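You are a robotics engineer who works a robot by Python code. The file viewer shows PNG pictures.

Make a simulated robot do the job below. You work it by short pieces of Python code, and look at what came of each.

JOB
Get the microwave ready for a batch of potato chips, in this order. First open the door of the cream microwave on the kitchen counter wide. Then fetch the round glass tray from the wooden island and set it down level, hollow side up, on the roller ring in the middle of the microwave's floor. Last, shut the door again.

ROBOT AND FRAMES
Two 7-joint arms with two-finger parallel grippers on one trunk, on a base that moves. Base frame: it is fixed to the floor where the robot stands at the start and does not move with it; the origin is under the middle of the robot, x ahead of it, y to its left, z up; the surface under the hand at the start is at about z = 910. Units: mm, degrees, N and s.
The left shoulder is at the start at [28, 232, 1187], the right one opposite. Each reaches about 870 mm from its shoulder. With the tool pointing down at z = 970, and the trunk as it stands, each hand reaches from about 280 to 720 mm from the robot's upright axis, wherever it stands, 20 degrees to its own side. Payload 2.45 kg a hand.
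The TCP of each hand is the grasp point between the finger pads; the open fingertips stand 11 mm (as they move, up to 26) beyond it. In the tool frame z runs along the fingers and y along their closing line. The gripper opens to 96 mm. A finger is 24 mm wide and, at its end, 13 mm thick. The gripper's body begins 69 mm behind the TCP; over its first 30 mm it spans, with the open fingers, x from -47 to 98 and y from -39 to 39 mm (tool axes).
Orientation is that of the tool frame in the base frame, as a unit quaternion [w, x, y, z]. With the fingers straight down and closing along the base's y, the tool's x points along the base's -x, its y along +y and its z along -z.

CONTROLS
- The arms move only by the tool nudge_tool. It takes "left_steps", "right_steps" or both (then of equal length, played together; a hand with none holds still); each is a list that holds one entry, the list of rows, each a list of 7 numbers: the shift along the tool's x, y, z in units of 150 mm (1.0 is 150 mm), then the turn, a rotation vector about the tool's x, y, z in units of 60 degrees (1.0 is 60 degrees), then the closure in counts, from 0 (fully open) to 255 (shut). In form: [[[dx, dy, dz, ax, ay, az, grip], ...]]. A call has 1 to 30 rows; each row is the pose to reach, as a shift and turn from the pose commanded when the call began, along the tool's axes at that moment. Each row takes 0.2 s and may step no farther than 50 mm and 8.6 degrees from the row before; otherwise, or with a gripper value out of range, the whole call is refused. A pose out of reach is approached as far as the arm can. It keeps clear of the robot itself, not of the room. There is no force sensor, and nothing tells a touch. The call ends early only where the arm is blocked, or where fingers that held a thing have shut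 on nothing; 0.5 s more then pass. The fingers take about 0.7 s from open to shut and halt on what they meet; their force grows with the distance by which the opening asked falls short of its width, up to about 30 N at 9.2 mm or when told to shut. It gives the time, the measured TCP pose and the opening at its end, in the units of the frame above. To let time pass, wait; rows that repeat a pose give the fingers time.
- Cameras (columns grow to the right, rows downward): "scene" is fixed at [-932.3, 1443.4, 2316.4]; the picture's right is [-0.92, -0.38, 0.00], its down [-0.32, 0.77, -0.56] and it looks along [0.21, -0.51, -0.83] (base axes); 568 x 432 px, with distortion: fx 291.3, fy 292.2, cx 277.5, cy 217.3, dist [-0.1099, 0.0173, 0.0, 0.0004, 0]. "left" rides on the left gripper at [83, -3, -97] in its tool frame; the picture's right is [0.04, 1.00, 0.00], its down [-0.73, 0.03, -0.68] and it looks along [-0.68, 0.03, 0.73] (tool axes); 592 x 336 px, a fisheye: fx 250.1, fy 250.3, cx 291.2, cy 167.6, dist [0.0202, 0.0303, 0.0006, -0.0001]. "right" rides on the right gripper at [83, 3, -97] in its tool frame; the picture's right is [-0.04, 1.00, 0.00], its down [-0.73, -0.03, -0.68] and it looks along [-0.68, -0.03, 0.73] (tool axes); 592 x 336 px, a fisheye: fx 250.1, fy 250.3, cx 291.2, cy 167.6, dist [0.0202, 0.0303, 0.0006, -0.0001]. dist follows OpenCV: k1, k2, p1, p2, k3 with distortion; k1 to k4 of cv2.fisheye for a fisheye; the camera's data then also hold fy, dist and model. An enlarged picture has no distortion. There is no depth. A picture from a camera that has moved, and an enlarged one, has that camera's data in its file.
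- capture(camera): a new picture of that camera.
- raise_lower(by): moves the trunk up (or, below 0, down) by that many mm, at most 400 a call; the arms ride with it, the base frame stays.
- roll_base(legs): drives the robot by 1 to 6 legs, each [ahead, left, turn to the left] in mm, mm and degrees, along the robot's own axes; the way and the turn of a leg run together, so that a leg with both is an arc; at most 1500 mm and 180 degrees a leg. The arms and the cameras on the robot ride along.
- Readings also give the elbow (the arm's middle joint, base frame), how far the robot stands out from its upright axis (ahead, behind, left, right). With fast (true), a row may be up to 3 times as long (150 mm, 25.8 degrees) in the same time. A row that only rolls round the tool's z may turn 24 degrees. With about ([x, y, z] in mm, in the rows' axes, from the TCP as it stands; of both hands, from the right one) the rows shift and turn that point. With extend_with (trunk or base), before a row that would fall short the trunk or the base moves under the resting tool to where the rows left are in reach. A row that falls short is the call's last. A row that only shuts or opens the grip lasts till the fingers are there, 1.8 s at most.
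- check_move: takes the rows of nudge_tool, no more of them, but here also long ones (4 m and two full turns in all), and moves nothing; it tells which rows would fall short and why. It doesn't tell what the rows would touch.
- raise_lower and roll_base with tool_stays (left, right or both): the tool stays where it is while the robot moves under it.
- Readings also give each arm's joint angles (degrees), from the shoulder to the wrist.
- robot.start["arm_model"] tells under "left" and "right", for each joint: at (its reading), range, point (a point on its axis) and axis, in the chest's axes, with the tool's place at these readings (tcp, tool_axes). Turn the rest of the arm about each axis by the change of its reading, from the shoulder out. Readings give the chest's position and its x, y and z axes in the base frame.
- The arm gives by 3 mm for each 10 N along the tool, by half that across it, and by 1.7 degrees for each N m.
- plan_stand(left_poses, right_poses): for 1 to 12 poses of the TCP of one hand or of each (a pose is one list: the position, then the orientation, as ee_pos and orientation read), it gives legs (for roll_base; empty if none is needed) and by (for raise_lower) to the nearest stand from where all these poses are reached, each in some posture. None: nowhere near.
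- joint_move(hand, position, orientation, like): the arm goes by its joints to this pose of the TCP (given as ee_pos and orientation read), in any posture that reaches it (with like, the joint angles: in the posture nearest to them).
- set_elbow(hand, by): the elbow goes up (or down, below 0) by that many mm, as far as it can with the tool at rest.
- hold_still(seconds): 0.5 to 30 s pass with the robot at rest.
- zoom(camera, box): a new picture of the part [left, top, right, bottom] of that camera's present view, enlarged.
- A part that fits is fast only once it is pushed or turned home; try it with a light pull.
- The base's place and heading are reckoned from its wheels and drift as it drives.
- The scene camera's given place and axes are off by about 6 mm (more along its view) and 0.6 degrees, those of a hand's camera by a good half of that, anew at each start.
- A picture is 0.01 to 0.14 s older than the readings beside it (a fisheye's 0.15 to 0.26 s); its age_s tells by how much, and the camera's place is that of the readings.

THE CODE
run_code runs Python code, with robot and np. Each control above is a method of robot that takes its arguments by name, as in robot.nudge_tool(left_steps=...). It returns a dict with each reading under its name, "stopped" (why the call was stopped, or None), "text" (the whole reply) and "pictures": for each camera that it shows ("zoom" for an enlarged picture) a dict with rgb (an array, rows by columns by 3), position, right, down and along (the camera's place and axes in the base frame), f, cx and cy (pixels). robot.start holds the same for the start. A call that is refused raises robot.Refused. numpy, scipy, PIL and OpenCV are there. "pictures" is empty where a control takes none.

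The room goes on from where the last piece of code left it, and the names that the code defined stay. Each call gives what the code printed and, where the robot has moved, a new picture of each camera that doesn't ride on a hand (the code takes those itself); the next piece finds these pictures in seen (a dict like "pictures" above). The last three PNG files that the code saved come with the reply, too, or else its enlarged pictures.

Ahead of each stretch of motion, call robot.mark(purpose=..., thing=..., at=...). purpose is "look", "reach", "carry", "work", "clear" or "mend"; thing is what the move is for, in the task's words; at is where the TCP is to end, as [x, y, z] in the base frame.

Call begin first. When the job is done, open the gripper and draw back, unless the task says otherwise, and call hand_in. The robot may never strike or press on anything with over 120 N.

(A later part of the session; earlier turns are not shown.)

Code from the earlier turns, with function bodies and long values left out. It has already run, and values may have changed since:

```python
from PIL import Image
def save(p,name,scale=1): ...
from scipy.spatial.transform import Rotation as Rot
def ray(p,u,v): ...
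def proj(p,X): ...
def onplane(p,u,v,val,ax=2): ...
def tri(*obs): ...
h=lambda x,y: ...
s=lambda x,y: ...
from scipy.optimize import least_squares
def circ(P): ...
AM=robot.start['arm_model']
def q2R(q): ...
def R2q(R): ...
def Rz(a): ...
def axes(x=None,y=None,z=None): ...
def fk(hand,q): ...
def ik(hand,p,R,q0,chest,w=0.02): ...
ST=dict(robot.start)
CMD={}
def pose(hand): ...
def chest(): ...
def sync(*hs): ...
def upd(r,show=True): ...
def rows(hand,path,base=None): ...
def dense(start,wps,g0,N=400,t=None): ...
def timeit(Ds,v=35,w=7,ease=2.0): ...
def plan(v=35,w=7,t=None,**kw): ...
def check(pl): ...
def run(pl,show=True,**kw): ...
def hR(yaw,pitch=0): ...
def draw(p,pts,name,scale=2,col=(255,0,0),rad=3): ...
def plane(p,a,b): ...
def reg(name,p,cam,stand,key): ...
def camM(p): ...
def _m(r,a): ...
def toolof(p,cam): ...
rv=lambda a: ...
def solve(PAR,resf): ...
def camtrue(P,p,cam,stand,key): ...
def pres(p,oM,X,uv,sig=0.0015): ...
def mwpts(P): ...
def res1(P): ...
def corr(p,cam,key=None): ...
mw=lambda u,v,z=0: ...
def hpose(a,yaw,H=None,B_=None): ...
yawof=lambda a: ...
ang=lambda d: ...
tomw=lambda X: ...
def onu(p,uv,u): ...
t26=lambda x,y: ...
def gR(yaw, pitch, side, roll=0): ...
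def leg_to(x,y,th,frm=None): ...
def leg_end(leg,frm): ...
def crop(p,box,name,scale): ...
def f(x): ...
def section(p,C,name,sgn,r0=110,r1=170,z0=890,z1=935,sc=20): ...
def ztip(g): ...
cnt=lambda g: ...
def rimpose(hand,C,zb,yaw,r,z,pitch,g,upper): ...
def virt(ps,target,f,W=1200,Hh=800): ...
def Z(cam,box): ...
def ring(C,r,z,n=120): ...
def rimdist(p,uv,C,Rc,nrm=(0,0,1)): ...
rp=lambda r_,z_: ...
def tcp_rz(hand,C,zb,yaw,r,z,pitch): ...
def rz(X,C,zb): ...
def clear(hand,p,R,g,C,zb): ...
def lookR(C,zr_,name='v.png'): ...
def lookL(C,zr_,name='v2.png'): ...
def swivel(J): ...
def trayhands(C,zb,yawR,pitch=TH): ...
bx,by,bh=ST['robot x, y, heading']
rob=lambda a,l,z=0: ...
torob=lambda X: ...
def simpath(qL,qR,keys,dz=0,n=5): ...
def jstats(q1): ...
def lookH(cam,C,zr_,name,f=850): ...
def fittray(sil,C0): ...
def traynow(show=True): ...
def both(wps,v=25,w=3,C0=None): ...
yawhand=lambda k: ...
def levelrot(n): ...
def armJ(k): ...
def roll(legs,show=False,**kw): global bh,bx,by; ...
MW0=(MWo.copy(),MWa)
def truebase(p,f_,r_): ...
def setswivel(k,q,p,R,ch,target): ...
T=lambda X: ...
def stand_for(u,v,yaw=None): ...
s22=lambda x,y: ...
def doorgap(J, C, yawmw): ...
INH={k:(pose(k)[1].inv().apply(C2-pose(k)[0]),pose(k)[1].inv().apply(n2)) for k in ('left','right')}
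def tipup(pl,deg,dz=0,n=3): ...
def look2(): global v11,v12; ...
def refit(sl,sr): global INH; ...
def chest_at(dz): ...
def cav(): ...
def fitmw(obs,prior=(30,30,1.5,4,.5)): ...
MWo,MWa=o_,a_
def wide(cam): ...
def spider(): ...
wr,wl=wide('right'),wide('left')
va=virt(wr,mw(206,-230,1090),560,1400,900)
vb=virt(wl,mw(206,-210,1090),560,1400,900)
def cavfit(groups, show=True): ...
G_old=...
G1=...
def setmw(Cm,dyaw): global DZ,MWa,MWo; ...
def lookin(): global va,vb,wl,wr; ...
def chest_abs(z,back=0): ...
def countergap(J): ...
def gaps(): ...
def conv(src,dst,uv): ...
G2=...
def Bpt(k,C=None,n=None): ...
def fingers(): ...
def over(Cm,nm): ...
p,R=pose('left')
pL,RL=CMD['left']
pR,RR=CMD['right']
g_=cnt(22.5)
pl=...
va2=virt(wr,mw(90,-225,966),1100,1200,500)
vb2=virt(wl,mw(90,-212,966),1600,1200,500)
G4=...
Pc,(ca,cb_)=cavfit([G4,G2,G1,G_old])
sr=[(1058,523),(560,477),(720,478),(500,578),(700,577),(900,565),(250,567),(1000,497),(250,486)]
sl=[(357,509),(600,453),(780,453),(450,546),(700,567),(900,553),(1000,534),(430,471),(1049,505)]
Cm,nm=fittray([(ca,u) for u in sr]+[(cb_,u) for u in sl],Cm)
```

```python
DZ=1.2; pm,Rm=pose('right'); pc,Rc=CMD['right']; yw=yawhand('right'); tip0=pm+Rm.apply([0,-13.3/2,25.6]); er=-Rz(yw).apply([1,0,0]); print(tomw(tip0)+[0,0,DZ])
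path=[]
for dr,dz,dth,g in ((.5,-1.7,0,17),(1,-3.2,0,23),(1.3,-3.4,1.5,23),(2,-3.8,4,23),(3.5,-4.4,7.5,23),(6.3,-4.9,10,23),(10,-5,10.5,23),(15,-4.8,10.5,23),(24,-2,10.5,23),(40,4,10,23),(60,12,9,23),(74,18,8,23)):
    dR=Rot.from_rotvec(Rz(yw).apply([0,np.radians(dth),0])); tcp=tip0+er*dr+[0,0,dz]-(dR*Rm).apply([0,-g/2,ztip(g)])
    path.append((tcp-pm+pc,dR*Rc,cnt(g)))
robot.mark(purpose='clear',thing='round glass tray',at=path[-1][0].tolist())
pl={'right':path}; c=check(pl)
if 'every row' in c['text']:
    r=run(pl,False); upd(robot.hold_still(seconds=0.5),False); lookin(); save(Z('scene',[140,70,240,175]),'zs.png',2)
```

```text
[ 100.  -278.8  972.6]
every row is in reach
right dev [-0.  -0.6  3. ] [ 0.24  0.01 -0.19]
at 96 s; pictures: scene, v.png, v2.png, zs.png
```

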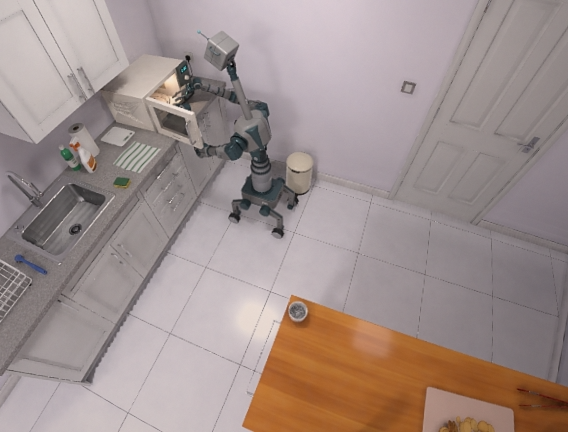

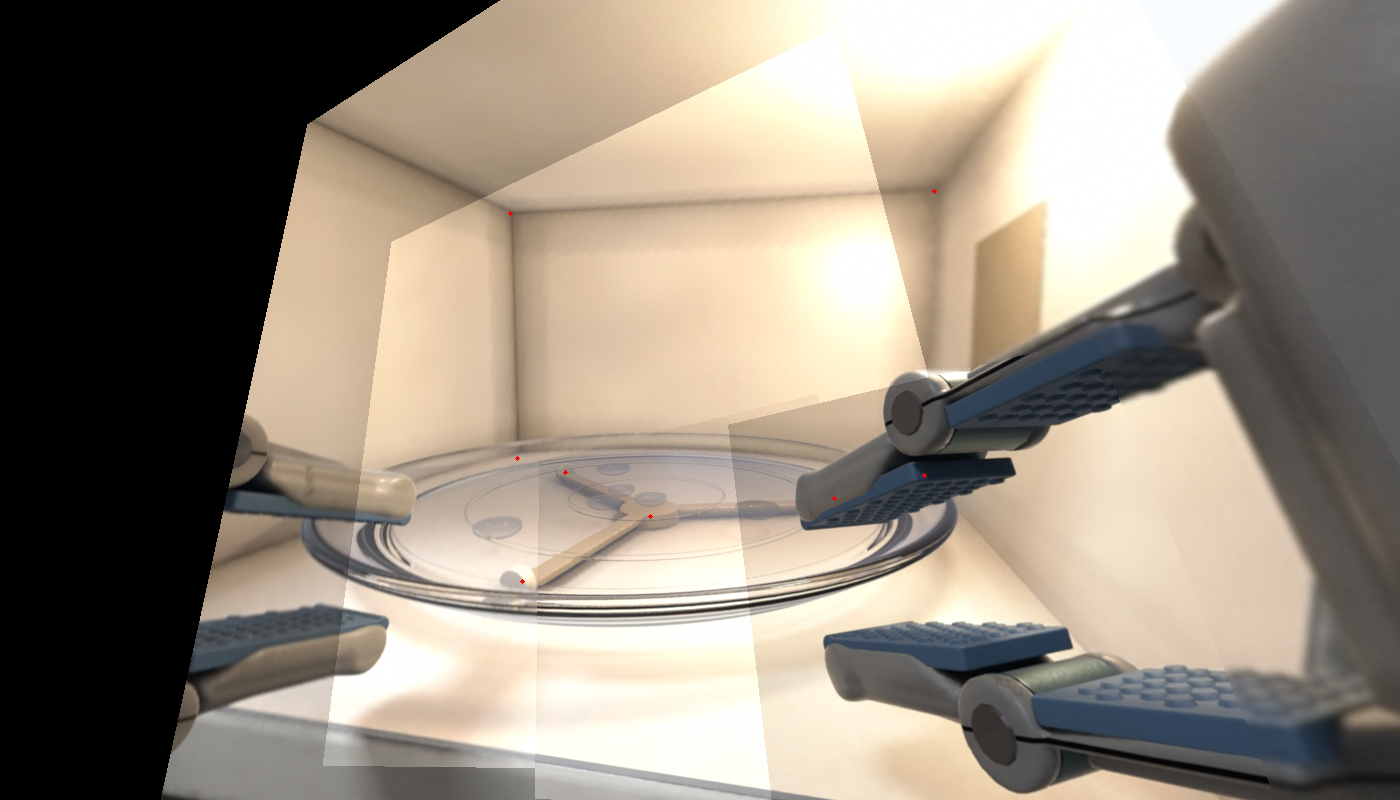

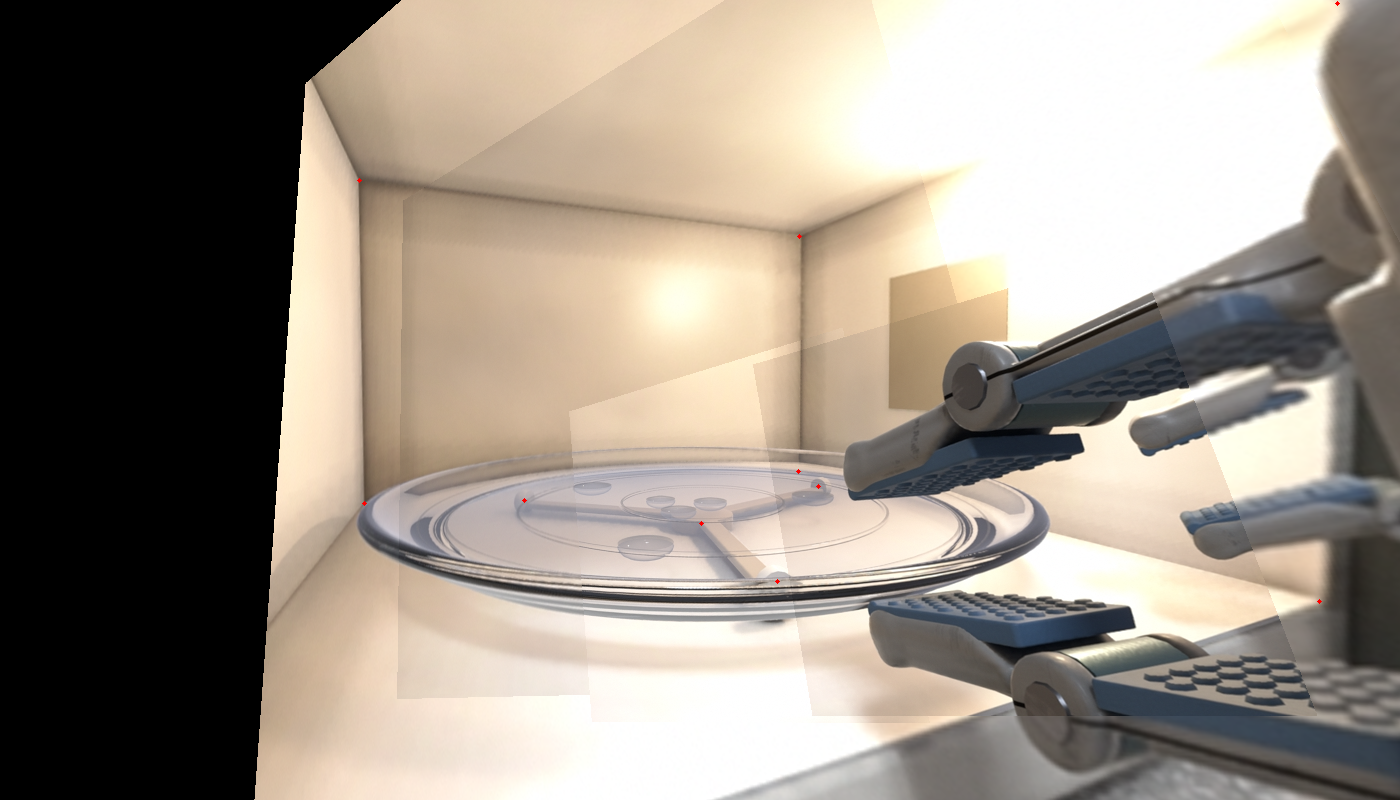

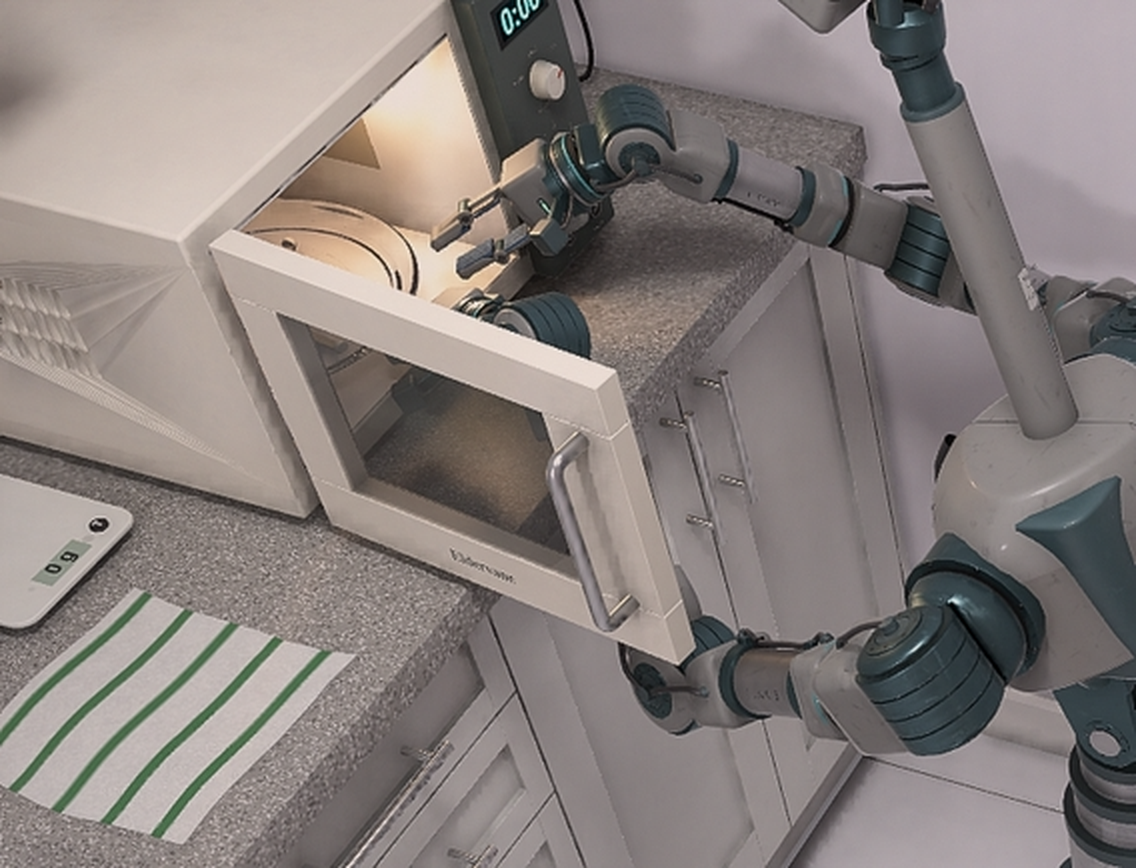

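```python
G5=[(va,(MWo,MWa),[((511,212),'BTL'),((937,189),'BTR'),((318,122),'FTL','BTL'),((517,425),'BTL','BDL'),((933,360),'BTR','BDR'),((1040,58),'FTR','BTR'),((215,565),'FDL','BDL'),((1040,600),'FDR','BDR'),((220,711),'FDL','FDR'),((700,780),'FDL','FDR')]),
    (vb,(MWo,MWa),[((360,178),'BTL'),((801,234),'BTR'),((316,83),'FTL','BTL'),((363,480),'BTL','BDL'),((800,440),'BTR','BDR'),((960,170),'FTR','BTR'),((272,622),'FDL','BDL'),((320,558),'FDL','BDL'),((1150,557),'FDR','BDR'),((740,789),'FDL','FDR'),((1250,620),'FDL','FDR')])]
Pc,(ca,cb_)=cavfit([G5,G4,G2,G1,G_old])
sr=[(300,532),(958,512),(650,433),(760,438),(450,449),(360,581),(600,613),(750,600),(880,568)]; sl=[(357,521),(1050,524),(600,449),(780,448),(450,581),(700,603),(850,595),(980,569),(430,472)]
Cm,nm=fittray([(ca,u) for u in sr]+[(cb_,u) for u in sl],Cm); over(Cm,nm)
A=Rz(MW0[1]-MWa); print('true base',A.apply(np.array([bx,by,0])-MWo)+MW0[0],bh+MW0[1]-MWa)
print(ST['left_joint angles'],ST['right_joint angles'],tomw(pose('left')[0]),tomw(pose('right')[0]),tomw([bx,by,0]),bh,MWa)
zs14=Z('scene',[215,160,315,250]); save(zs14,'zs.png',2)
```

```text
dim [  26.2  382.8  -28.  -393.   955.9 1182.8] [1.4 1.9 1.  1.  1.1 1. ]
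sp [ 205.7 -210.   111.7  169.8    7.1] [1.9 1.1 1.1 0.4 0.3]
g0 [ 0.6  0.4 -0.5 -0.  -0.1  0.1] [1.8 1.4 1.5 0.2 0.2 0.2]
rms 0.83
[ 204.235 -208.871  985.391] tilt deg [-0.07   0.223] [-0.7 -0.5 -0.4 -1.6  1.8 -0.7 -0.2 -0.8 -1.7 -1.4  1.   0.4  0.1  1.3  1.1  1.   0.5  0.5]
front foot plane z 967.8; rr foot plane z 968.5; rl foot plane z 967.8; hub foot plane z 968.0; farfoot foot plane z 968.2; 
true base [-193.689   22.1      0.   ] 0.3161906142217976
[74.3, -7.8, -22.4, 89.4, -4.9, -78.3, -70.3] [93.1, 28.4, -46.6, 81.3, -120.3, 61.8, -78.7] [   4.9 -180.6 1009.2] [  18.9 -323.5 1014.8] [-742.2 -185.5    0. ] 1.6 3.1838093857782024
at 96 s; pictures: zs.png
```

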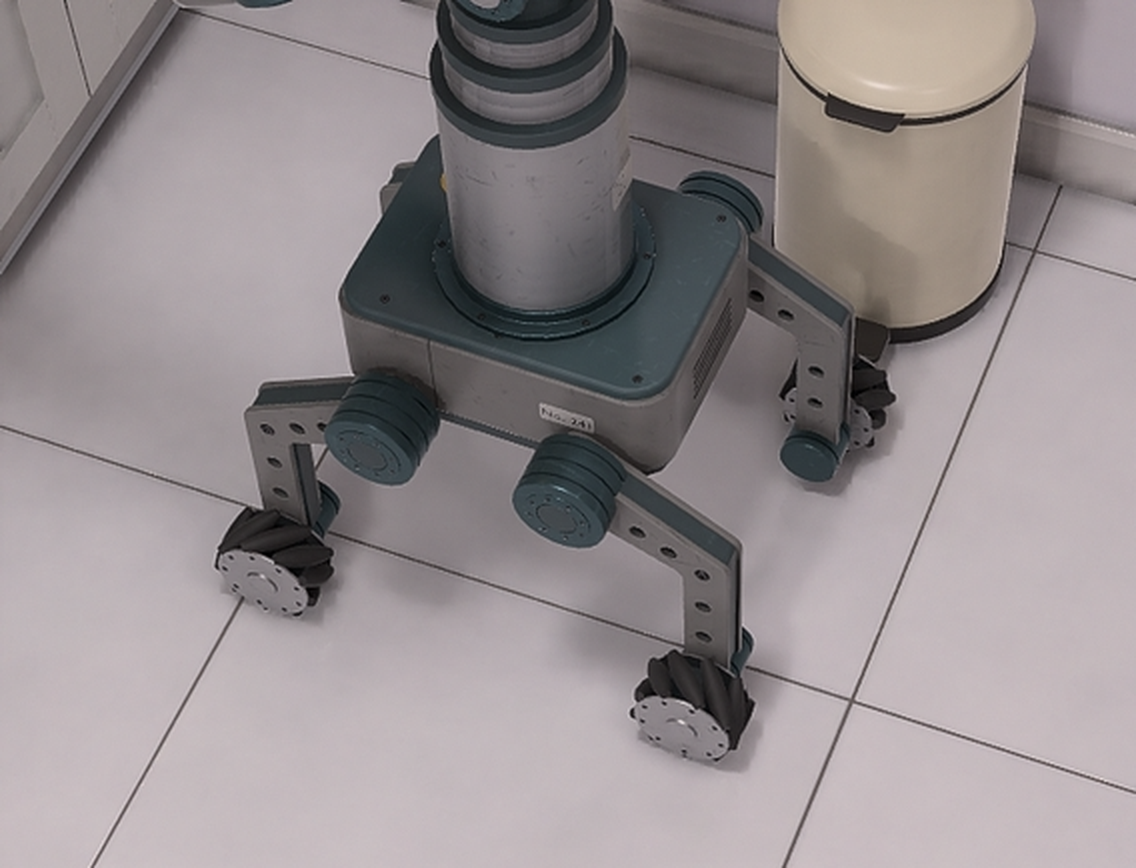

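```python
def body_pts(k,J,p,R,g):
    axn=np.cross(J[3]-J[1],J[5]-J[3]); au=(J[2]-J[1])/np.linalg.norm(J[2]-J[1]); ax=(J[5]-J[4])/np.linalg.norm(J[5]-J[4])
    arm=[(J[3],64)]+[(J[1]+au*s,66 if s<130 else 54) for s in np.linspace(0,320,12)]+[(J[5]-ax*s,52) for s in np.linspace(0,310,14)]
    hand=[(p+R.apply([0,0,-s]),44) for s in (150,180)]+[(p+R.apply([x,y,z]),0) for x in (-47,0,40) for y in (-39,39) for z in (-69,-100,-130)]+[(p+R.apply([85,0,-100]),22)]+[(p+R.apply([0,y*(g/2+o),z]),14) for y in (-1,1) for z,o in ((18,5),(-5,6),(-25,11),(-50,8))]
    return arm,hand
def dgap(pts,a):
    X=np.array([Rz(-MWa).apply(p-MWo) for p,_ in pts]); rad=np.array([r_ for _,r_ in pts]); L=Rz(a).apply(X-[2,-2,0])+[2,-2,0]
    d1=np.linalg.norm(L-np.clip(L,[0,-404,923],[26,0,1213]),axis=1)-rad; d2=np.linalg.norm(L-np.clip(L,[-47,-379,975],[0,-364,1165]),axis=1)-rad
    dc=np.linalg.norm(X-np.clip(X,[-155,-1e4,0],[1e4,1e4,910]),axis=1)-rad; dm=np.linalg.norm(X-np.clip(X,[-22,-525,923],[400,-404,1213]),axis=1)-rad
    return dict(door=round(d1.min()),handle=round(d2.min()),ctr=round(dc.min()),panel=round(dm.min()),wall=round((X[:,1]-rad).min()+785))
def mR(yaw,pitch=0,roll=0): return Rz(MWa+yaw)*Rot.from_euler('y',pitch,degrees=True)*Rot.from_euler('x',roll,degrees=True)*axes(x=[0,0,-1],z=[1,0,0])
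print(np.degrees((mR(-9,18.7,90).inv()*pose('left')[1]).magnitude()))
def wayL(): return [(mw(-230,-205,1055),mR(-27,10,55),cnt(22)),(mw(-410,-165,1110),mR(-66,0,10),cnt(22)),(mw(-468,-20,1130),mR(-86),cnt(22)),(mw(-455,120,1115),mR(-86),cnt(26)),(mw(-410,162,1098),mR(-84),cnt(38)),(mw(-371,155,1090),mR(-82),cnt(44))]
def wayR(): return [(mw(-130,-385,1030),mR(24,24,90),cnt(23)),(mw(-200,-450,1040),mR(8,20,90),cnt(23))]+[(mw(-215,-470,1040),mR(2,18,90),cnt(23))]*4
def simboth(pl,ch,a=97.5):
    q={k:np.array(ST[k+'_joint angles']) for k in pl}
    for i in range(len(pl['left'])):
        s=''
        for k in pl:
            p,R,g=pl[k][i]; q[k],e,J=ik(k,p,R,q[k],ch); arm,hand=body_pts(k,J,p,R,96-.376*g); aa=a[i] if hasattr(a,'__len__') else a; A_,H_=dgap(arm,aa),dgap(hand,aa)
            s+=f" {k[0]} {q[k].round()} e{e:.0f} sw{swivel(J)[0]} "+(f"door {A_['door']}/{H_['door']} hdl {H_['handle']} ctr {A_['ctr']}" if k=='left' else f"wall {A_['wall']} panel {H_['panel']} ctr {A_['ctr']}")
        print(i,s)
    return q
sync(); sh=Rz(bh).apply([-60,0,0]); keep=dict(CMD)
for k in CMD: CMD[k]=(CMD[k][0]+sh,CMD[k][1])
TT=[0,5,12.5,16.5,20,21.7,23]
pl=plan(v=40,w=7.5,t=TT,left=wayL(),right=wayR()); qq=simboth(pl,(chest()[0]+sh,chest()[1])); CMD.update(keep)
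q=qq['left']
for a in (97.5,90,80,70,60,50,40,30,20,10,0):
    Bq=mw(2,-2)+Rz(MWa-a).apply([-42.4,-370.2,1090]); R=hR(yawof(a)+MWa-1.9); q,e,J=ik('left',Bq,R,q,(chest()[0]+sh,chest()[1])); print(a,q.round(),round(e,1),swivel(J),dgap(body_pts('left',J,Bq,R,13)[0],a))
```

```text
0.7747184277248841
0  l [ 73.  -8. -22.  92.  -5. -79. -69.] e0 sw14 door 37/52 hdl 187 ctr 119 r [  92.   29.  -46.   83. -121.   62.  -78.] e0 sw-53 wall 143 panel 44 ctr 130
1  l [ 69. -10. -21.  99.  -5. -81. -66.] e0 sw12 door 48/59 hdl 171 ctr 139 r [  91.   32.  -46.   88. -121.   63.  -75.] e0 sw-54 wall 128 panel 60 ctr 141
2  l [ 66. -12. -20. 107.  -4. -83. -63.] e0 sw9 door 60/68 hdl 156 ctr 162 r [  90.   36.  -45.   93. -122.   64.  -73.] e0 sw-54 wall 112 panel 62 ctr 154
3  l [ 63. -15. -19. 114.  -3. -85. -60.] e0 sw5 door 70/75 hdl 145 ctr 186 r [  89.   39.  -44.   98. -122.   65.  -70.] e0 sw-55 wall 97 panel 64 ctr 167
4  l [ 61. -17. -19. 121.  -2. -89. -57.] e0 sw2 door 78/82 hdl 136 ctr 209 r [  88.   42.  -43.  103. -123.   66.  -67.] e0 sw-56 wall 83 panel 71 ctr 181
5  l [ 60. -20. -17. 126.   1. -95. -55.] e0 sw-2 door 83/84 hdl 127 ctr 229 r [  87.   44.  -42.  107. -124.   67.  -64.] e0 sw-56 wall 70 panel 81 ctr 195
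6  l [  61.  -23.  -14.  131.    5. -101.  -52.] e0 sw-5 door 71/84 hdl 116 ctr 240 r [  86.   47.  -41.  110. -125.   68.  -61.] e0 sw-57 wall 60 panel 91 ctr 206
7  l [  62.  -23.  -12.  134.   11. -106.  -46.] e0 sw-7 door 60/76 hdl 107 ctr 239 r [  85.   48.  -40.  113. -127.   69.  -59.] e0 sw-57 wall 53 panel 100 ctr 215
8  l [  63.  -23.   -9.  136.   18. -109.  -39.] e0 sw-8 door 51/65 hdl 98 ctr 235 r [  84.   50.  -39.  115. -128.   71.  -56.] e0 sw-58 wall 47 panel 108 ctr 224
9  l [  64.  -23.   -7.  139.   25. -112.  -33.] e0 sw-11 door 44/56 hdl 90 ctr 231 r [  84.   51.  -39.  117. -129.   72.  -54.] e0 sw-58 wall 42 panel 116 ctr 231
10  l [  65.  -23.   -3.  140.   33. -114.  -26.] e0 sw-13 door 39/48 hdl 84 ctr 227 r [  84.   52.  -38.  119. -131.   73.  -52.] e0 sw-58 wall 37 panel 124 ctr 239
11  l [  66.  -23.    0.  142.   40. -115.  -19.] e0 sw-16 door 36/43 hdl 79 ctr 224 r [  83.   53.  -38.  121. -132.   74.  -49.] e0 sw-59 wall 33 panel 131 ctr 246
12  l [  67.  -22.    3.  144.   49. -115.  -11.] e0 sw-19 door 32/42 hdl 78 ctr 219 r [  83.   54.  -38.  123. -134.   76.  -47.] e0 sw-59 wall 29 panel 138 ctr 252
13  l [  69.  -20.    8.  144.   61. -115.   -2.] e5 sw-21 door 16/44 hdl 77 ctr 207 r [  82.   56.  -37.  125. -136.   77.  -45.] e0 sw-60 wall 25 panel 145 ctr 258
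14  l [  72.  -15.   15.  144.   76. -115.    8.] e2 sw-24 door -11/37 hdl 69 ctr 190 r [  82.   56.  -37.  126. -137.   78.  -43.] e0 sw-60 wall 22 panel 150 ctr 263
15  l [  75.  -10.   22.  142.   90. -115.   15.] e0 sw-28 door -41/35 hdl 66 ctr 178 r [  81.   57.  -37.  127. -139.   79.  -42.] e0 sw-61 wall 19 panel 153 ctr 265
16  l [  78.   -5.   28.  138.  101. -115.   19.] e0 sw-32 door -43/34 hdl 65 ctr 170 r [  81.   57.  -37.  128. -140.   79.  -41.] e0 sw-61 wall 18 panel 156 ctr 267
17  l [  78.    0.   33.  134.  109. -115.   21.] e0 sw-33 door -13/36 hdl 63 ctr 168 r [  81.   58.  -37.  128. -140.   80.  -40.] e0 sw-61 wall 18 panel 157 ctr 268
18  l [  78.    6.   37.  130.  114. -115.   19.] e0 sw-33 door 16/33 hdl 59 ctr 172 r [  81.   58.  -37.  128. -140.   80.  -40.] e0 sw-61 wall 18 panel 157 ctr 268
19  l [  76.   11.   40.  125.  119. -115.   16.] e0 sw-32 door 43/32 hdl 58 ctr 182 r [  81.   58.  -37.  128. -140.   80.  -40.] e0 sw-61 wall 18 panel 157 ctr 268
20  l [  74.   17.   42.  120.  123. -115.   12.] e0 sw-29 door 77/39 hdl 57 ctr 198 r [  81.   58.  -37.  128. -140.   80.  -40.] e0 sw-61 wall 18 panel 157 ctr 268
21  l [  71.   23.   43.  114.  126. -115.    6.] e0 sw-25 door 112/60 hdl 52 ctr 218 r [  81.   58.  -37.  128. -140.   80.  -40.] e0 sw-61 wall 18 panel 157 ctr 268
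22  l [  67.   27.   41.  107.  125. -115.   -3.] e0 sw-19 door 136/78 hdl 43 ctr 234 r [  81.   58.  -37.  128. -140.   80.  -40.] e0 sw-61 wall 18 panel 157 ctr 268
23  l [  67.   26.   39.  104.  120. -115.   -9.] e0 sw-17 door 135/73 hdl 36 ctr 222 r [  81.   58.  -37.  128. -140.   80.  -40.] e0 sw-61 wall 18 panel 157 ctr 268
24  l [  67.   26.   38.  103.  117. -115.  -12.] e0 sw-16 door 131/67 hdl 34 ctr 215 r [  81.   58.  -37.  128. -140.   80.  -40.] e0 sw-61 wall 18 panel 157 ctr 268
97.5 [  66.   19.   32.  110.  112. -110.  -10.] 0.0 (-14, 253) {'door': 108, 'handle': 97, 'ctr': 200, 'panel': 659, 'wall': 765}
90 [  64.   15.   29.  119.  106. -105.   -6.] 0.0 (-13, 269) {'door': 136, 'handle': 110, 'ctr': 208, 'panel': 643, 'wall': 765}
80 [  63.   10.   22.  129.   96. -100.   -3.] 0.0 (-10, 283) {'door': 161, 'handle': 124, 'ctr': 213, 'panel': 618, 'wall': 765}
70 [ 62.   4.  12. 133.  82. -96.  -0.] 0.0 (-6, 290) {'door': 178, 'handle': 136, 'ctr': 211, 'panel': 582, 'wall': 765}
60 [ 62.  -0.   0. 134.  64. -91.   1.] 0.0 (0, 291) {'door': 191, 'handle': 146, 'ctr': 211, 'panel': 543, 'wall': 758}
50 [ 62.  -5. -10. 131.  48. -85.   1.] 0.0 (5, 286) {'door': 192, 'handle': 147, 'ctr': 209, 'panel': 490, 'wall': 704}
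40 [ 63. -10. -19. 123.  32. -79.   2.] 0.0 (8, 275) {'door': 190, 'handle': 146, 'ctr': 202, 'panel': 432, 'wall': 639}
30 [ 66. -14. -23. 112.  19. -72.   3.] 0.0 (10, 256) {'door': 187, 'handle': 146, 'ctr': 187, 'panel': 372, 'wall': 579}
20 [ 70. -19. -25.  98.   9. -63.   6.] 0.0 (10, 229) {'door': 184, 'handle': 146, 'ctr': 167, 'panel': 311, 'wall': 526}
10 [ 75. -23. -24.  82.  -2. -54.  11.] 0.0 (10, 192) {'door': 182, 'handle': 146, 'ctr': 144, 'panel': 248, 'wall': 479}
0 [ 86. -23. -26.  60. -11. -45.  26.] 0.0 (18, 138) {'door': 179, 'handle': 145, 'ctr': 122, 'panel': 185, 'wall': 441}
at 96 s; pictures: none, as the robot has not moved
```

```python
def ik(hand,p,R,q0,chest,w=0.02):
    cp,cR=chest; pl=cR.T@(np.array(p)-cp); Rl=cR.T@R.as_matrix()
    rg=np.array(AM[hand]['range']); q0=np.clip(q0,rg[:,0]+.1,rg[:,1]-.1)
    def f(q):
        a,b,_=fk(hand,q)
        return np.r_[a-pl,3*np.degrees(Rot.from_matrix(b@Rl.T).as_rotvec()),w*(q-q0),w*1.5*(np.maximum(0,rg[:,0]+14-q)+np.maximum(0,q-rg[:,1]+14))]
    r=least_squares(f,q0,bounds=(rg[:,0],rg[:,1])); P=fk(hand,r.x)[2]
    return r.x,np.linalg.norm(r.fun[:6]),(cR@P.T).T+cp
def simL(k,q,start,wps,chs,n=8,a=97.5,show=True):
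    P,R,G=dense(start,wps,cnt(22),N=n+1)
    for i in range(1,n+1):
        ch=chs(i/n); q,e,J=ik(k,P[i],R[i],q,ch); arm,hand=body_pts(k,J,P[i],R[i],96-.376*G[i]); A_,H_=dgap(arm,a),dgap(hand,a)
        if show: print(k[0],tomw(P[i]).round(),q.round(),f"e{e:.0f} sw{swivel(J)[0]} door {A_['door']}/{H_['door']} hdl {A_['handle']}/{H_['handle']} ctr {A_['ctr']} wall {A_['wall']}",tomw(J[3]).round())
    return q
A_L=(mw(-200,-205,1030),mR(-20,14,65),cnt(22)); A_R=(mw(-190,-455,1040),mR(3,18,90),cnt(23))
C_L=[(mw(-385,-190,1050),mR(-62,4,15),cnt(22)),(mw(-462,-40,1060),mR(-86),cnt(22)),(mw(-456,110,1070),mR(-84),cnt(26)),(mw(-420,155,1078),mR(-76),cnt(38)),(mw(-385,151,1080),mR(-72),cnt(44))]
for back in (0,50):
    print('back',back); sh=Rz(bh).apply([-back,0,0])
    q=simL('left',np.array(ST['left_joint angles']),(pose('left')[0]+sh,pose('left')[1]),[A_L],lambda t:chest_abs(988,back),4)
    q=simL('left',q,A_L,[(A_L[0]+.1,*A_L[1:])],lambda t:chest_abs(988+199*t,back),4)
    q=simL('left',q,A_L,C_L,lambda t:chest_abs(1187,back),14)
    q=simL('right',np.array(ST['right_joint angles']),(pose('right')[0]+sh,pose('right')[1]),[A_R],lambda t:chest_abs(988,back),3)
    q=simL('right',q,A_R,[(A_R[0]+.1,*A_R[1:])],lambda t:chest_abs(988+199*t,back),3)
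```

```text
back 0
l [ -46. -187. 1014.] [ 70.  -9. -22. 100.  -5. -84. -68.] e0 sw13 door 40/51 hdl 101/200 ctr 86 wall 587 [-371.  -29.  813.]
l [ -98. -193. 1020.] [ 66. -10. -23. 111.  -5. -90. -63.] e0 sw12 door 52/61 hdl 99/173 ctr 117 wall 591 [-385.  -37.  795.]
l [-149. -199. 1025.] [ 63. -11. -25. 120.  -6. -95. -58.] e0 sw11 door 60/72 hdl 100/154 ctr 148 wall 594 [-396.  -44.  782.]
l [-200. -205. 1030.] [  61.  -12.  -28.  129.   -7. -101.  -52.] e0 sw13 door 69/84 hdl 106/144 ctr 172 wall 597 [-405.  -51.  774.]
l [-200. -205. 1030.] [ 49.  -8. -30. 128.  -7. -92. -50.] e0 sw13 door 54/84 hdl 95/144 ctr 198 wall 597 [-447.  -24.  788.]
l [-200. -205. 1030.] [ 39.  -4. -32. 127.  -7. -82. -48.] e0 sw14 door 41/83 hdl 86/144 ctr 217 wall 597 [-488.    2.  811.]
l [-200. -205. 1030.] [ 31.  -0. -34. 124.  -9. -73. -45.] e0 sw14 door 39/83 hdl 83/144 ctr 230 wall 597 [-526.   23.  841.]
l [-200. -205. 1030.] [ 24.   3. -35. 120. -11. -64. -43.] e0 sw15 door 48/83 hdl 85/144 ctr 237 wall 597 [-558.   40.  877.]
l [-230. -203. 1033.] [ 20.   5. -33. 126.  -2. -63. -41.] e0 sw14 door 50/82 hdl 86/129 ctr 254 wall 621 [-580.   53.  867.]
l [-259. -201. 1036.] [ 16.   7. -30. 131.   7. -61. -38.] e0 sw13 door 49/82 hdl 85/112 ctr 268 wall 644 [-599.   67.  861.]
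l [-288. -199. 1039.] [ 13.   9. -28. 135.  17. -60. -36.] e0 sw14 door 46/69 hdl 81/99 ctr 281 wall 666 [-616.   83.  857.]
l [-317. -197. 1042.] [ 10.  12. -26. 139.  27. -58. -34.] e0 sw15 door 41/57 hdl 76/90 ctr 291 wall 686 [-633.  100.  856.]
l [-346. -194. 1046.] [  7.  15. -23. 141.  37. -56. -33.] e0 sw17 door 36/49 hdl 72/84 ctr 300 wall 704 [-649.  119.  856.]
l [-374. -191. 1049.] [  4.  18. -22. 143.  47. -53. -32.] e0 sw20 door 36/46 hdl 71/82 ctr 307 wall 719 [-664.  139.  859.]
l [-403. -179. 1052.] [  0.  19. -16. 144.  64. -54. -39.] e4 sw20 door 30/42 hdl 63/77 ctr 306 wall 744 [-687.  147.  859.]
l [-436. -131. 1055.] [ -5.  23.  -2. 144.  90. -61. -46.] e3 sw26 door 34/28 hdl 58/61 ctr 305 wall 764 [-713.  179.  870.]
l [-459.  -69. 1058.] [ -9.  27.  12. 141. 111. -71. -50.] e0 sw32 door 66/30 hdl 68/59 ctr 304 wall 764 [-735.  207.  884.]
l [-461.  -14. 1062.] [-11.  29.  22. 137. 122. -78. -53.] e0 sw35 door 108/30 hdl 94/56 ctr 303 wall 764 [-745.  223.  895.]
l [-459.   42. 1065.] [-13.  31.  31. 131. 129. -84. -56.] e0 sw37 door 159/27 hdl 136/55 ctr 304 wall 764 [-751.  237.  905.]
l [-457.   96. 1069.] [-13.  34.  37. 124. 134. -90. -57.] e0 sw38 door 210/35 hdl 182/55 ctr 307 wall 764 [-751.  252.  915.]
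l [-435.  148. 1076.] [-12.  36.  42. 116. 135. -92. -58.] e0 sw38 door 242/69 hdl 225/45 ctr 308 wall 764 [-743.  266.  926.]
l [-385.  151. 1080.] [ -7.  38.  38. 114. 130. -85. -57.] e0 sw37 door 242/60 hdl 213/34 ctr 287 wall 764 [-718.  271.  927.]
r [ -51. -367. 1023.] [  87.   38.  -43.  102. -130.   68.  -62.] e0 sw-55 door 384/292 hdl 448/392 ctr 126 wall 97 [-403. -624.  920.]
r [-120. -411. 1032.] [  83.   48.  -39.  120. -137.   76.  -49.] e0 sw-57 door 410/327 hdl 449/393 ctr 178 wall 53 [-443. -668.  915.]
r [-190. -455. 1040.] [  80.   57.  -34.  134. -139.   84.  -38.] e0 sw-60 door 434/362 hdl 461/406 ctr 237 wall 15 [-489. -706.  922.]
r [-190. -455. 1040.] [  65.   60.  -40.  134. -149.   75.  -34.] e0 sw-66 door 434/362 hdl 461/406 ctr 250 wall 9 [-533. -712.  966.]
r [-190. -455. 1040.] [  53.   60.  -44.  131. -160.   67.  -30.] e0 sw-69 door 434/362 hdl 461/406 ctr 250 wall 9 [-564. -712. 1010.]
r [-190. -455. 1040.] [  20.   28.   -8.  127. -164.   66.  -69.] e7 sw-30 door 442/362 hdl 470/406 ctr 251 wall 139 [-606. -582.  906.]
back 50
l [ -84. -186. 1014.] [ 71.  -9. -21.  97.  -5. -82. -68.] e0 sw13 door 43/55 hdl 88/179 ctr 125 wall 589 [-418.  -28.  818.]
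l [-123. -192. 1020.] [ 68. -10. -22. 106.  -4. -86. -64.] e0 sw11 door 53/64 hdl 93/162 ctr 149 wall 592 [-429.  -35.  803.]
l [-161. -198. 1025.] [ 65. -11. -23. 113.  -4. -90. -59.] e0 sw11 door 60/73 hdl 99/152 ctr 174 wall 594 [-439.  -40.  791.]
l [-200. -205. 1030.] [ 63. -12. -25. 120.  -4. -93. -53.] e0 sw11 door 67/84 hdl 105/144 ctr 198 wall 597 [-448.  -45.  781.]
l [-200. -205. 1030.] [ 52.  -8. -26. 119.  -4. -85. -52.] e0 sw11 door 57/84 hdl 99/144 ctr 215 wall 597 [-487.  -24.  799.]
l [-200. -205. 1030.] [ 42.  -5. -28. 117.  -4. -76. -51.] e0 sw12 door 54/83 hdl 96/144 ctr 228 wall 597 [-524.   -5.  824.]
l [-200. -205. 1030.] [ 34.  -3. -29. 114.  -6. -68. -49.] e0 sw12 door 58/83 hdl 96/144 ctr 236 wall 597 [-558.   10.  854.]
l [-200. -205. 1030.] [ 28.  -1. -30. 111.  -7. -59. -47.] e0 sw12 door 65/83 hdl 100/144 ctr 237 wall 597 [-587.   22.  889.]
l [-230. -203. 1033.] [ 24.   1. -28. 117.   2. -59. -46.] e0 sw11 door 62/82 hdl 97/129 ctr 254 wall 621 [-606.   35.  878.]
l [-259. -201. 1036.] [ 21.   3. -26. 122.  12. -58. -44.] e0 sw11 door 57/82 hdl 92/112 ctr 268 wall 644 [-623.   49.  870.]
l [-288. -199. 1039.] [ 18.   5. -24. 127.  22. -58. -42.] e0 sw12 door 49/69 hdl 84/99 ctr 281 wall 666 [-639.   63.  864.]
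l [-317. -197. 1042.] [ 15.   8. -22. 130.  32. -58. -40.] e0 sw12 door 41/57 hdl 76/90 ctr 291 wall 686 [-654.   78.  860.]
l [-346. -194. 1046.] [ 12.  10. -20. 133.  42. -57. -39.] e0 sw13 door 36/49 hdl 72/84 ctr 300 wall 704 [-669.   93.  858.]
l [-374. -191. 1049.] [ 10.  12. -18. 135.  52. -57. -39.] e0 sw15 door 36/46 hdl 71/82 ctr 307 wall 719 [-684.  107.  856.]
l [-403. -179. 1052.] [  7.  15. -14. 137.  66. -57. -40.] e0 sw17 door 35/42 hdl 68/77 ctr 312 wall 743 [-699.  128.  858.]
l [-436. -131. 1055.] [  3.  20.  -4. 136.  89. -64. -45.] e0 sw23 door 37/28 hdl 62/61 ctr 309 wall 766 [-718.  164.  866.]
l [-459.  -69. 1058.] [  1.  25.   8. 133. 109. -74. -49.] e0 sw27 door 66/30 hdl 68/59 ctr 304 wall 766 [-733.  194.  877.]
l [-461.  -14. 1062.] [ -1.  28.  16. 129. 118. -80. -52.] e0 sw30 door 108/30 hdl 94/56 ctr 303 wall 766 [-741.  214.  887.]
l [-459.   42. 1065.] [ -2.  31.  24. 123. 125. -86. -54.] e0 sw32 door 159/27 hdl 136/55 ctr 304 wall 766 [-746.  232.  898.]
l [-457.   96. 1069.] [ -2.  34.  30. 117. 130. -91. -56.] e0 sw33 door 210/35 hdl 182/55 ctr 307 wall 766 [-747.  250.  909.]
l [-435.  148. 1076.] [ -1.  37.  34. 110. 130. -92. -57.] e0 sw33 door 256/69 hdl 225/45 ctr 308 wall 766 [-740.  265.  922.]
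l [-385.  151. 1080.] [  5.  37.  30. 107. 125. -86. -56.] e0 sw31 door 247/60 hdl 213/34 ctr 287 wall 766 [-715.  266.  925.]
r [ -84. -366. 1023.] [  88.   37.  -44.   98. -130.   66.  -64.] e0 sw-55 door 387/296 hdl 439/377 ctr 156 wall 105 [-447. -616.  922.]
r [-137. -411. 1032.] [  84.   45.  -41.  113. -138.   73.  -52.] e0 sw-57 door 412/328 hdl 447/387 ctr 199 wall 67 [-480. -654.  915.]
r [-190. -455. 1040.] [  81.   53.  -37.  125. -142.   80.  -42.] e0 sw-59 door 434/362 hdl 461/406 ctr 245 wall 34 [-517. -687.  917.]
r [-190. -455. 1040.] [  68.   54.  -42.  124. -150.   71.  -39.] e0 sw-63 door 434/362 hdl 461/406 ctr 250 wall 29 [-556. -692.  959.]
r [-190. -455. 1040.] [  56.   55.  -46.  121. -159.   63.  -35.] e0 sw-66 door 434/362 hdl 461/406 ctr 250 wall 30 [-586. -691. 1002.]
r [-190. -455. 1040.] [  30.   36.  -20.  117. -164.   61.  -59.] e5 sw-41 door 440/362 hdl 468/406 ctr 251 wall 106 [-620. -615.  948.]
at 96 s; pictures: none, as the robot has not moved
```

```python
A_R=(mw(-115,-350,1105),mR(25,22,90),cnt(40))
robot.mark(purpose='clear',thing='round glass tray',at=A_L[0].tolist())
r=roll([[-55,8,0]]); sync()
if not r['stopped']:
    pl=plan(v=35,left=[A_L],right=[A_R]); c=check(pl)
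    if 'every row' in c['text']:
        r=run(pl,False)
        for k in ('left','right'):
            arm,hand=body_pts(k,armJ(k),*pose(k),ST[k+'_grip_width']); print(k,swivel(armJ(k)),dgap(arm,97.5),dgap(hand,97.5))
        q=simL('left',np.array(ST['left_joint angles']),A_L,[(A_L[0]+.1,*A_L[1:])],lambda t:chest_abs(988+199*t,0),4)
```

```text
base [-248.3, 38.5, 1.8] stopped None None
every row is in reach
left dev [ 0.2  0.5 -1.5] [ 0.07 -0.16  0.15]
right dev [-1.6  0.5  0.7] [-0.13  0.19 -0.11]
left (14, 269) {'door': 56, 'handle': 97, 'ctr': 199, 'panel': 405, 'wall': 596} {'door': 83, 'handle': 144, 'ctr': 92, 'panel': 238, 'wall': 549}
right (-53, 231) {'door': 387, 'handle': 430, 'ctr': 207, 'panel': 223, 'wall': 112} {'door': 292, 'handle': 356, 'ctr': 153, 'panel': 83, 'wall': 321}
l [-200. -205. 1030.] [ 53.  -7. -29. 118.  -4. -85. -49.] e0 sw15 door 45/84 hdl 89/144 ctr 214 wall 597 [-481.   -7.  804.]
l [-200. -205. 1030.] [ 44.  -4. -31. 116.  -5. -76. -47.] e0 sw15 door 41/83 hdl 85/144 ctr 227 wall 597 [-516.   12.  829.]
l [-200. -205. 1030.] [ 36.  -1. -32. 113.  -6. -68. -45.] e0 sw16 door 47/83 hdl 86/144 ctr 235 wall 597 [-549.   27.  860.]
l [-200. -205. 1030.] [ 30.   1. -33. 110.  -8. -60. -43.] e0 sw16 door 55/83 hdl 91/144 ctr 237 wall 597 [-578.   39.  894.]
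at 100 s; pictures: scene
```

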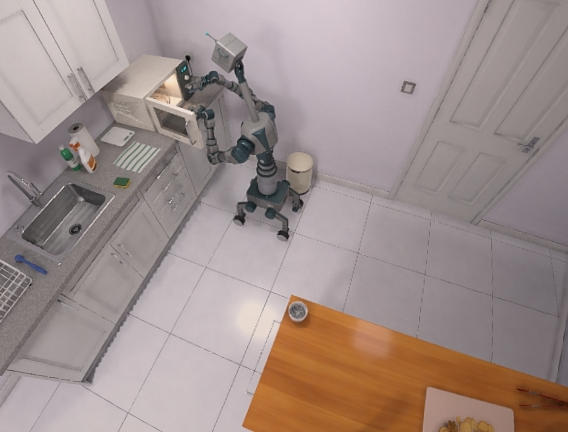

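```python
robot.mark(purpose='reach',thing='door handle of the microwave',at=mw(-364,89,1080).tolist())
r=upd(robot.raise_lower(by=199,tool_stays='left')); sync()
for k in ('left','right'):
    arm,hand=body_pts(k,armJ(k),*pose(k),ST[k+'_grip_width']); print(k,swivel(armJ(k)),dgap(arm,97.5),dgap(hand,97.5))
arm,hand=body_pts('right',armJ('right'),*pose('right'),ST['right_grip_width']); print('right arm to swing',[dgap(arm+hand,a)['door'] for a in range(0,100,10)])
q=simL('left',np.array(ST['left_joint angles']),pose('left'),C_L,lambda t:chest(),14)
pl=plan(v=35,left=C_L); print(len(pl['left'])); check(pl)
for a in (97.5,90,80,70,60,50,40,30,20,10,0):
    yw=np.interp(a,[0,22,50,70,97.5],[-26,-39,-55,-63,-72]); Bq=mw(2,-2)+Rz(MWa-a).apply([-42.4,-370.2,1080]); R=mR(yw); q,e,J=ik('left',Bq,R,q,chest()); print(a,q.round(),round(e,1),swivel(J),dgap(body_pts('left',J,Bq,R,13)[0],a), 'to right arm',round(min(np.linalg.norm(x-y)-rx-ry for x,rx in sum(body_pts('left',J,Bq,R,13),[]) for y,ry in arm+hand)))
```

```text
time: 103.5
left_ee_pos: [344.8, 42.4, 1028.0]
left_orientation: [0.561, 0.515, 0.598, 0.25]
left_grip_width: 22.3
left_joint angles: [29.5, 0.7, -33.3, 110.4, -8.2, -60.3, -43.1]
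left_elbow: [-48.7, 265.4, 891.9]
right_ee_pos: [436.3, -99.0, 1303.9]
right_orientation: [0.286, 0.428, 0.711, 0.48]
right_grip_width: 37.7
right_joint angles: [90.2, 36.6, -51.7, 88.4, -118.1, 63.1, -68.8]
right_elbow: [81.4, -371.7, 1195.7]
trunk travel left (down, up): [-355.0, 212.0]
robot x, y, heading: [-248.3, 38.5, 1.8]
stands out: [719.0, 306.0, 298.0, 502.0]
chest position: [-236.1, 36.7, 1186.5]
chest axes: [[0.9986, 0.0307, -0.0428], [-0.0307, 0.9995, 0.0015], [0.0428, -0.0001, 0.9991]]
left (16, 253) {'door': 58, 'handle': 94, 'ctr': 242, 'panel': 405, 'wall': 596} {'door': 83, 'handle': 144, 'ctr': 91, 'panel': 238, 'wall': 549}
right (-60, 208) {'door': 422, 'handle': 479, 'ctr': 366, 'panel': 271, 'wall': 115} {'door': 318, 'handle': 397, 'ctr': 351, 'panel': 107, 'wall': 320}
right arm to swing [112, 64, 48, 64, 90, 121, 158, 205, 251, 292]
l [-230. -203. 1032.] [ 26.   3. -31. 116.   1. -58. -41.] e0 sw15 door 55/81 hdl 91/129 ctr 253 wall 622 [-599.   52.  883.]
l [-259. -201. 1035.] [ 22.   5. -29. 121.  11. -58. -39.] e0 sw15 door 52/81 hdl 87/112 ctr 268 wall 645 [-616.   67.  874.]
l [-288. -199. 1038.] [ 19.   7. -27. 126.  20. -57. -38.] e0 sw15 door 47/69 hdl 82/98 ctr 281 wall 666 [-632.   82.  869.]
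l [-317. -196. 1042.] [ 17.  10. -25. 129.  30. -56. -36.] e0 sw16 door 41/56 hdl 76/89 ctr 291 wall 686 [-646.   99.  865.]
l [-346. -194. 1045.] [ 14.  13. -23. 132.  41. -55. -35.] e0 sw17 door 36/49 hdl 72/84 ctr 300 wall 704 [-660.  115.  863.]
l [-374. -191. 1049.] [ 12.  15. -21. 134.  51. -53. -35.] e0 sw19 door 36/46 hdl 71/82 ctr 307 wall 719 [-675.  131.  862.]
l [-404. -179. 1052.] [  9.  19. -18. 136.  64. -52. -37.] e0 sw22 door 35/41 hdl 68/77 ctr 312 wall 744 [-690.  155.  865.]
l [-436. -130. 1055.] [  5.  24.  -8. 136.  89. -59. -45.] e0 sw27 door 37/28 hdl 62/61 ctr 309 wall 773 [-713.  191.  874.]
l [-459.  -68. 1058.] [  1.  28.   4. 133. 109. -69. -50.] e0 sw31 door 66/30 hdl 68/59 ctr 304 wall 773 [-732.  218.  885.]
l [-461.  -14. 1062.] [ -1.  31.  13. 129. 119. -76. -53.] e0 sw34 door 109/30 hdl 94/56 ctr 303 wall 773 [-744.  236.  895.]
l [-459.   42. 1065.] [ -3.  33.  21. 124. 126. -82. -55.] e0 sw35 door 159/27 hdl 136/55 ctr 304 wall 773 [-751.  252.  906.]
l [-457.   96. 1069.] [ -3.  36.  28. 118. 131. -88. -57.] e0 sw36 door 210/35 hdl 182/55 ctr 307 wall 773 [-754.  267.  917.]
l [-435.  148. 1076.] [ -2.  39.  32. 111. 131. -89. -58.] e0 sw36 door 256/69 hdl 225/45 ctr 308 wall 773 [-748.  281.  928.]
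l [-385.  151. 1080.] [  3.  39.  28. 107. 126. -83. -58.] e0 sw35 door 248/60 hdl 213/34 ctr 287 wall 773 [-723.  282.  932.]
23
every row is in reach
97.5 [  8.  36.  19. 112. 119. -75. -54.] 0.0 (33, 255) {'door': 182, 'handle': 146, 'ctr': 266, 'panel': 745, 'wall': 773} to right arm 333
90 [  6.  34.  16. 120. 112. -68. -50.] 0.0 (32, 270) {'door': 185, 'handle': 146, 'ctr': 280, 'panel': 711, 'wall': 773} to right arm 333
80 [  6.  29.   8. 128.  99. -60. -41.] 0.0 (30, 283) {'door': 190, 'handle': 147, 'ctr': 291, 'panel': 662, 'wall': 773} to right arm 333
70 [ 10.  23.  -2. 132.  81. -56. -32.] 0.0 (24, 288) {'door': 193, 'handle': 147, 'ctr': 292, 'panel': 608, 'wall': 773} to right arm 318
60 [ 14.  13. -11. 130.  62. -55. -26.] 0.0 (16, 286) {'door': 195, 'handle': 148, 'ctr': 285, 'panel': 553, 'wall': 760} to right arm 279
50 [ 18.   3. -18. 125.  48. -54. -23.] 0.0 (8, 277) {'door': 194, 'handle': 147, 'ctr': 269, 'panel': 494, 'wall': 695} to right arm 248
40 [ 21.  -7. -22. 116.  34. -50. -22.] 0.0 (1, 262) {'door': 192, 'handle': 147, 'ctr': 249, 'panel': 434, 'wall': 631} to right arm 218
30 [ 26. -13. -24. 103.  23. -43. -18.] 0.0 (-2, 239) {'door': 189, 'handle': 146, 'ctr': 222, 'panel': 373, 'wall': 574} to right arm 191
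20 [ 34. -18. -24.  88.  12. -35. -12.] 0.0 (-2, 207) {'door': 185, 'handle': 146, 'ctr': 190, 'panel': 311, 'wall': 524} to right arm 170
10 [ 44. -23. -21.  69.  -0. -25.  -2.] 0.0 (-2, 162) {'door': 180, 'handle': 145, 'ctr': 159, 'panel': 248, 'wall': 483} to right arm 148
0 [ 61. -23. -26.  41. -32. -15.  42.] 0.1 (11, 87) {'door': 174, 'handle': 145, 'ctr': 132, 'panel': 186, 'wall': 451} to right arm 137
at 103 s; pictures: scene
```

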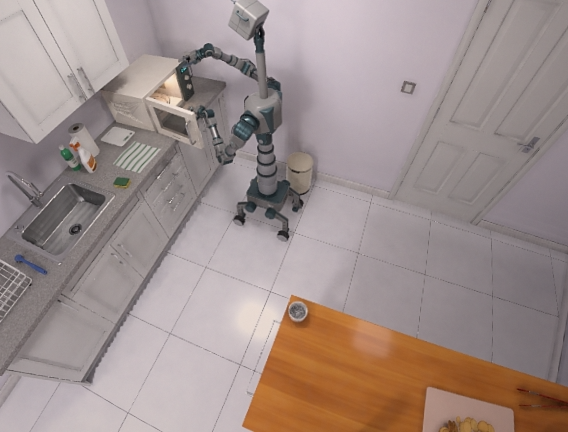

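```python
r=run(pl); upd(robot.hold_still(seconds=0.5),False)
def doorpts(a): return np.array([mw(2,-2)+Rz(MWa-a).apply(L) for L in ([-42.4,-370.2,1030],[-42.4,-370.2,1080],[-42.4,-370.2,1130],[-2,-402,1213],[-2,2,1213],[-2,-332.5,1166.1],[-2,-47.4,1166.1],[-2,-402,1166.1],[-2,-332.5,980.3])])
wl=[Z('left',[440,30,592,200]),Z('left',[190,0,420,200])]
vh=virt(wl,doorpts(97.6)[1]+[30,0,20],700,1200,900); draw(vh,doorpts(97.6),'v.png',1,rad=3)
zs15=Z('scene',[110,50,230,160]); save(zs15,'zs.png',2)
```

```text
time: 109.1
left_ee_pos: [142.1, 384.9, 1080.4]
left_orientation: [0.584, 0.402, 0.58, -0.402]
left_grip_width: 44.2
left_joint angles: [0.2, 43.4, 26.1, 108.3, 129.9, -78.3, -60.8]
left_elbow: [-217.3, 517.5, 948.0]
right_ee_pos: [436.9, -96.9, 1303.8]
right_orientation: [0.287, 0.427, 0.711, 0.479]
right_grip_width: 37.7
right_joint angles: [90.0, 36.7, -51.7, 88.3, -118.1, 62.9, -68.9]
right_elbow: [81.6, -372.2, 1193.8]
left joints allow a turn about the tool's z of: [130.0, -260.0]
trunk travel left (down, up): [-355.0, 212.0]
robot x, y, heading: [-248.2, 38.5, 1.8]
stands out: [719.0, 306.0, 582.0, 499.0]
chest position: [-237.0, 41.3, 1186.5]
chest axes: [[0.9987, 0.0306, -0.0414], [-0.0306, 0.9995, -0.0011], [0.0413, 0.0023, 0.9991]]
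left dev [ 1.8 -2.   0.4] [-0.18 -0.27 -0.45]
at 110 s; pictures: scene, v.png, zs.png
```

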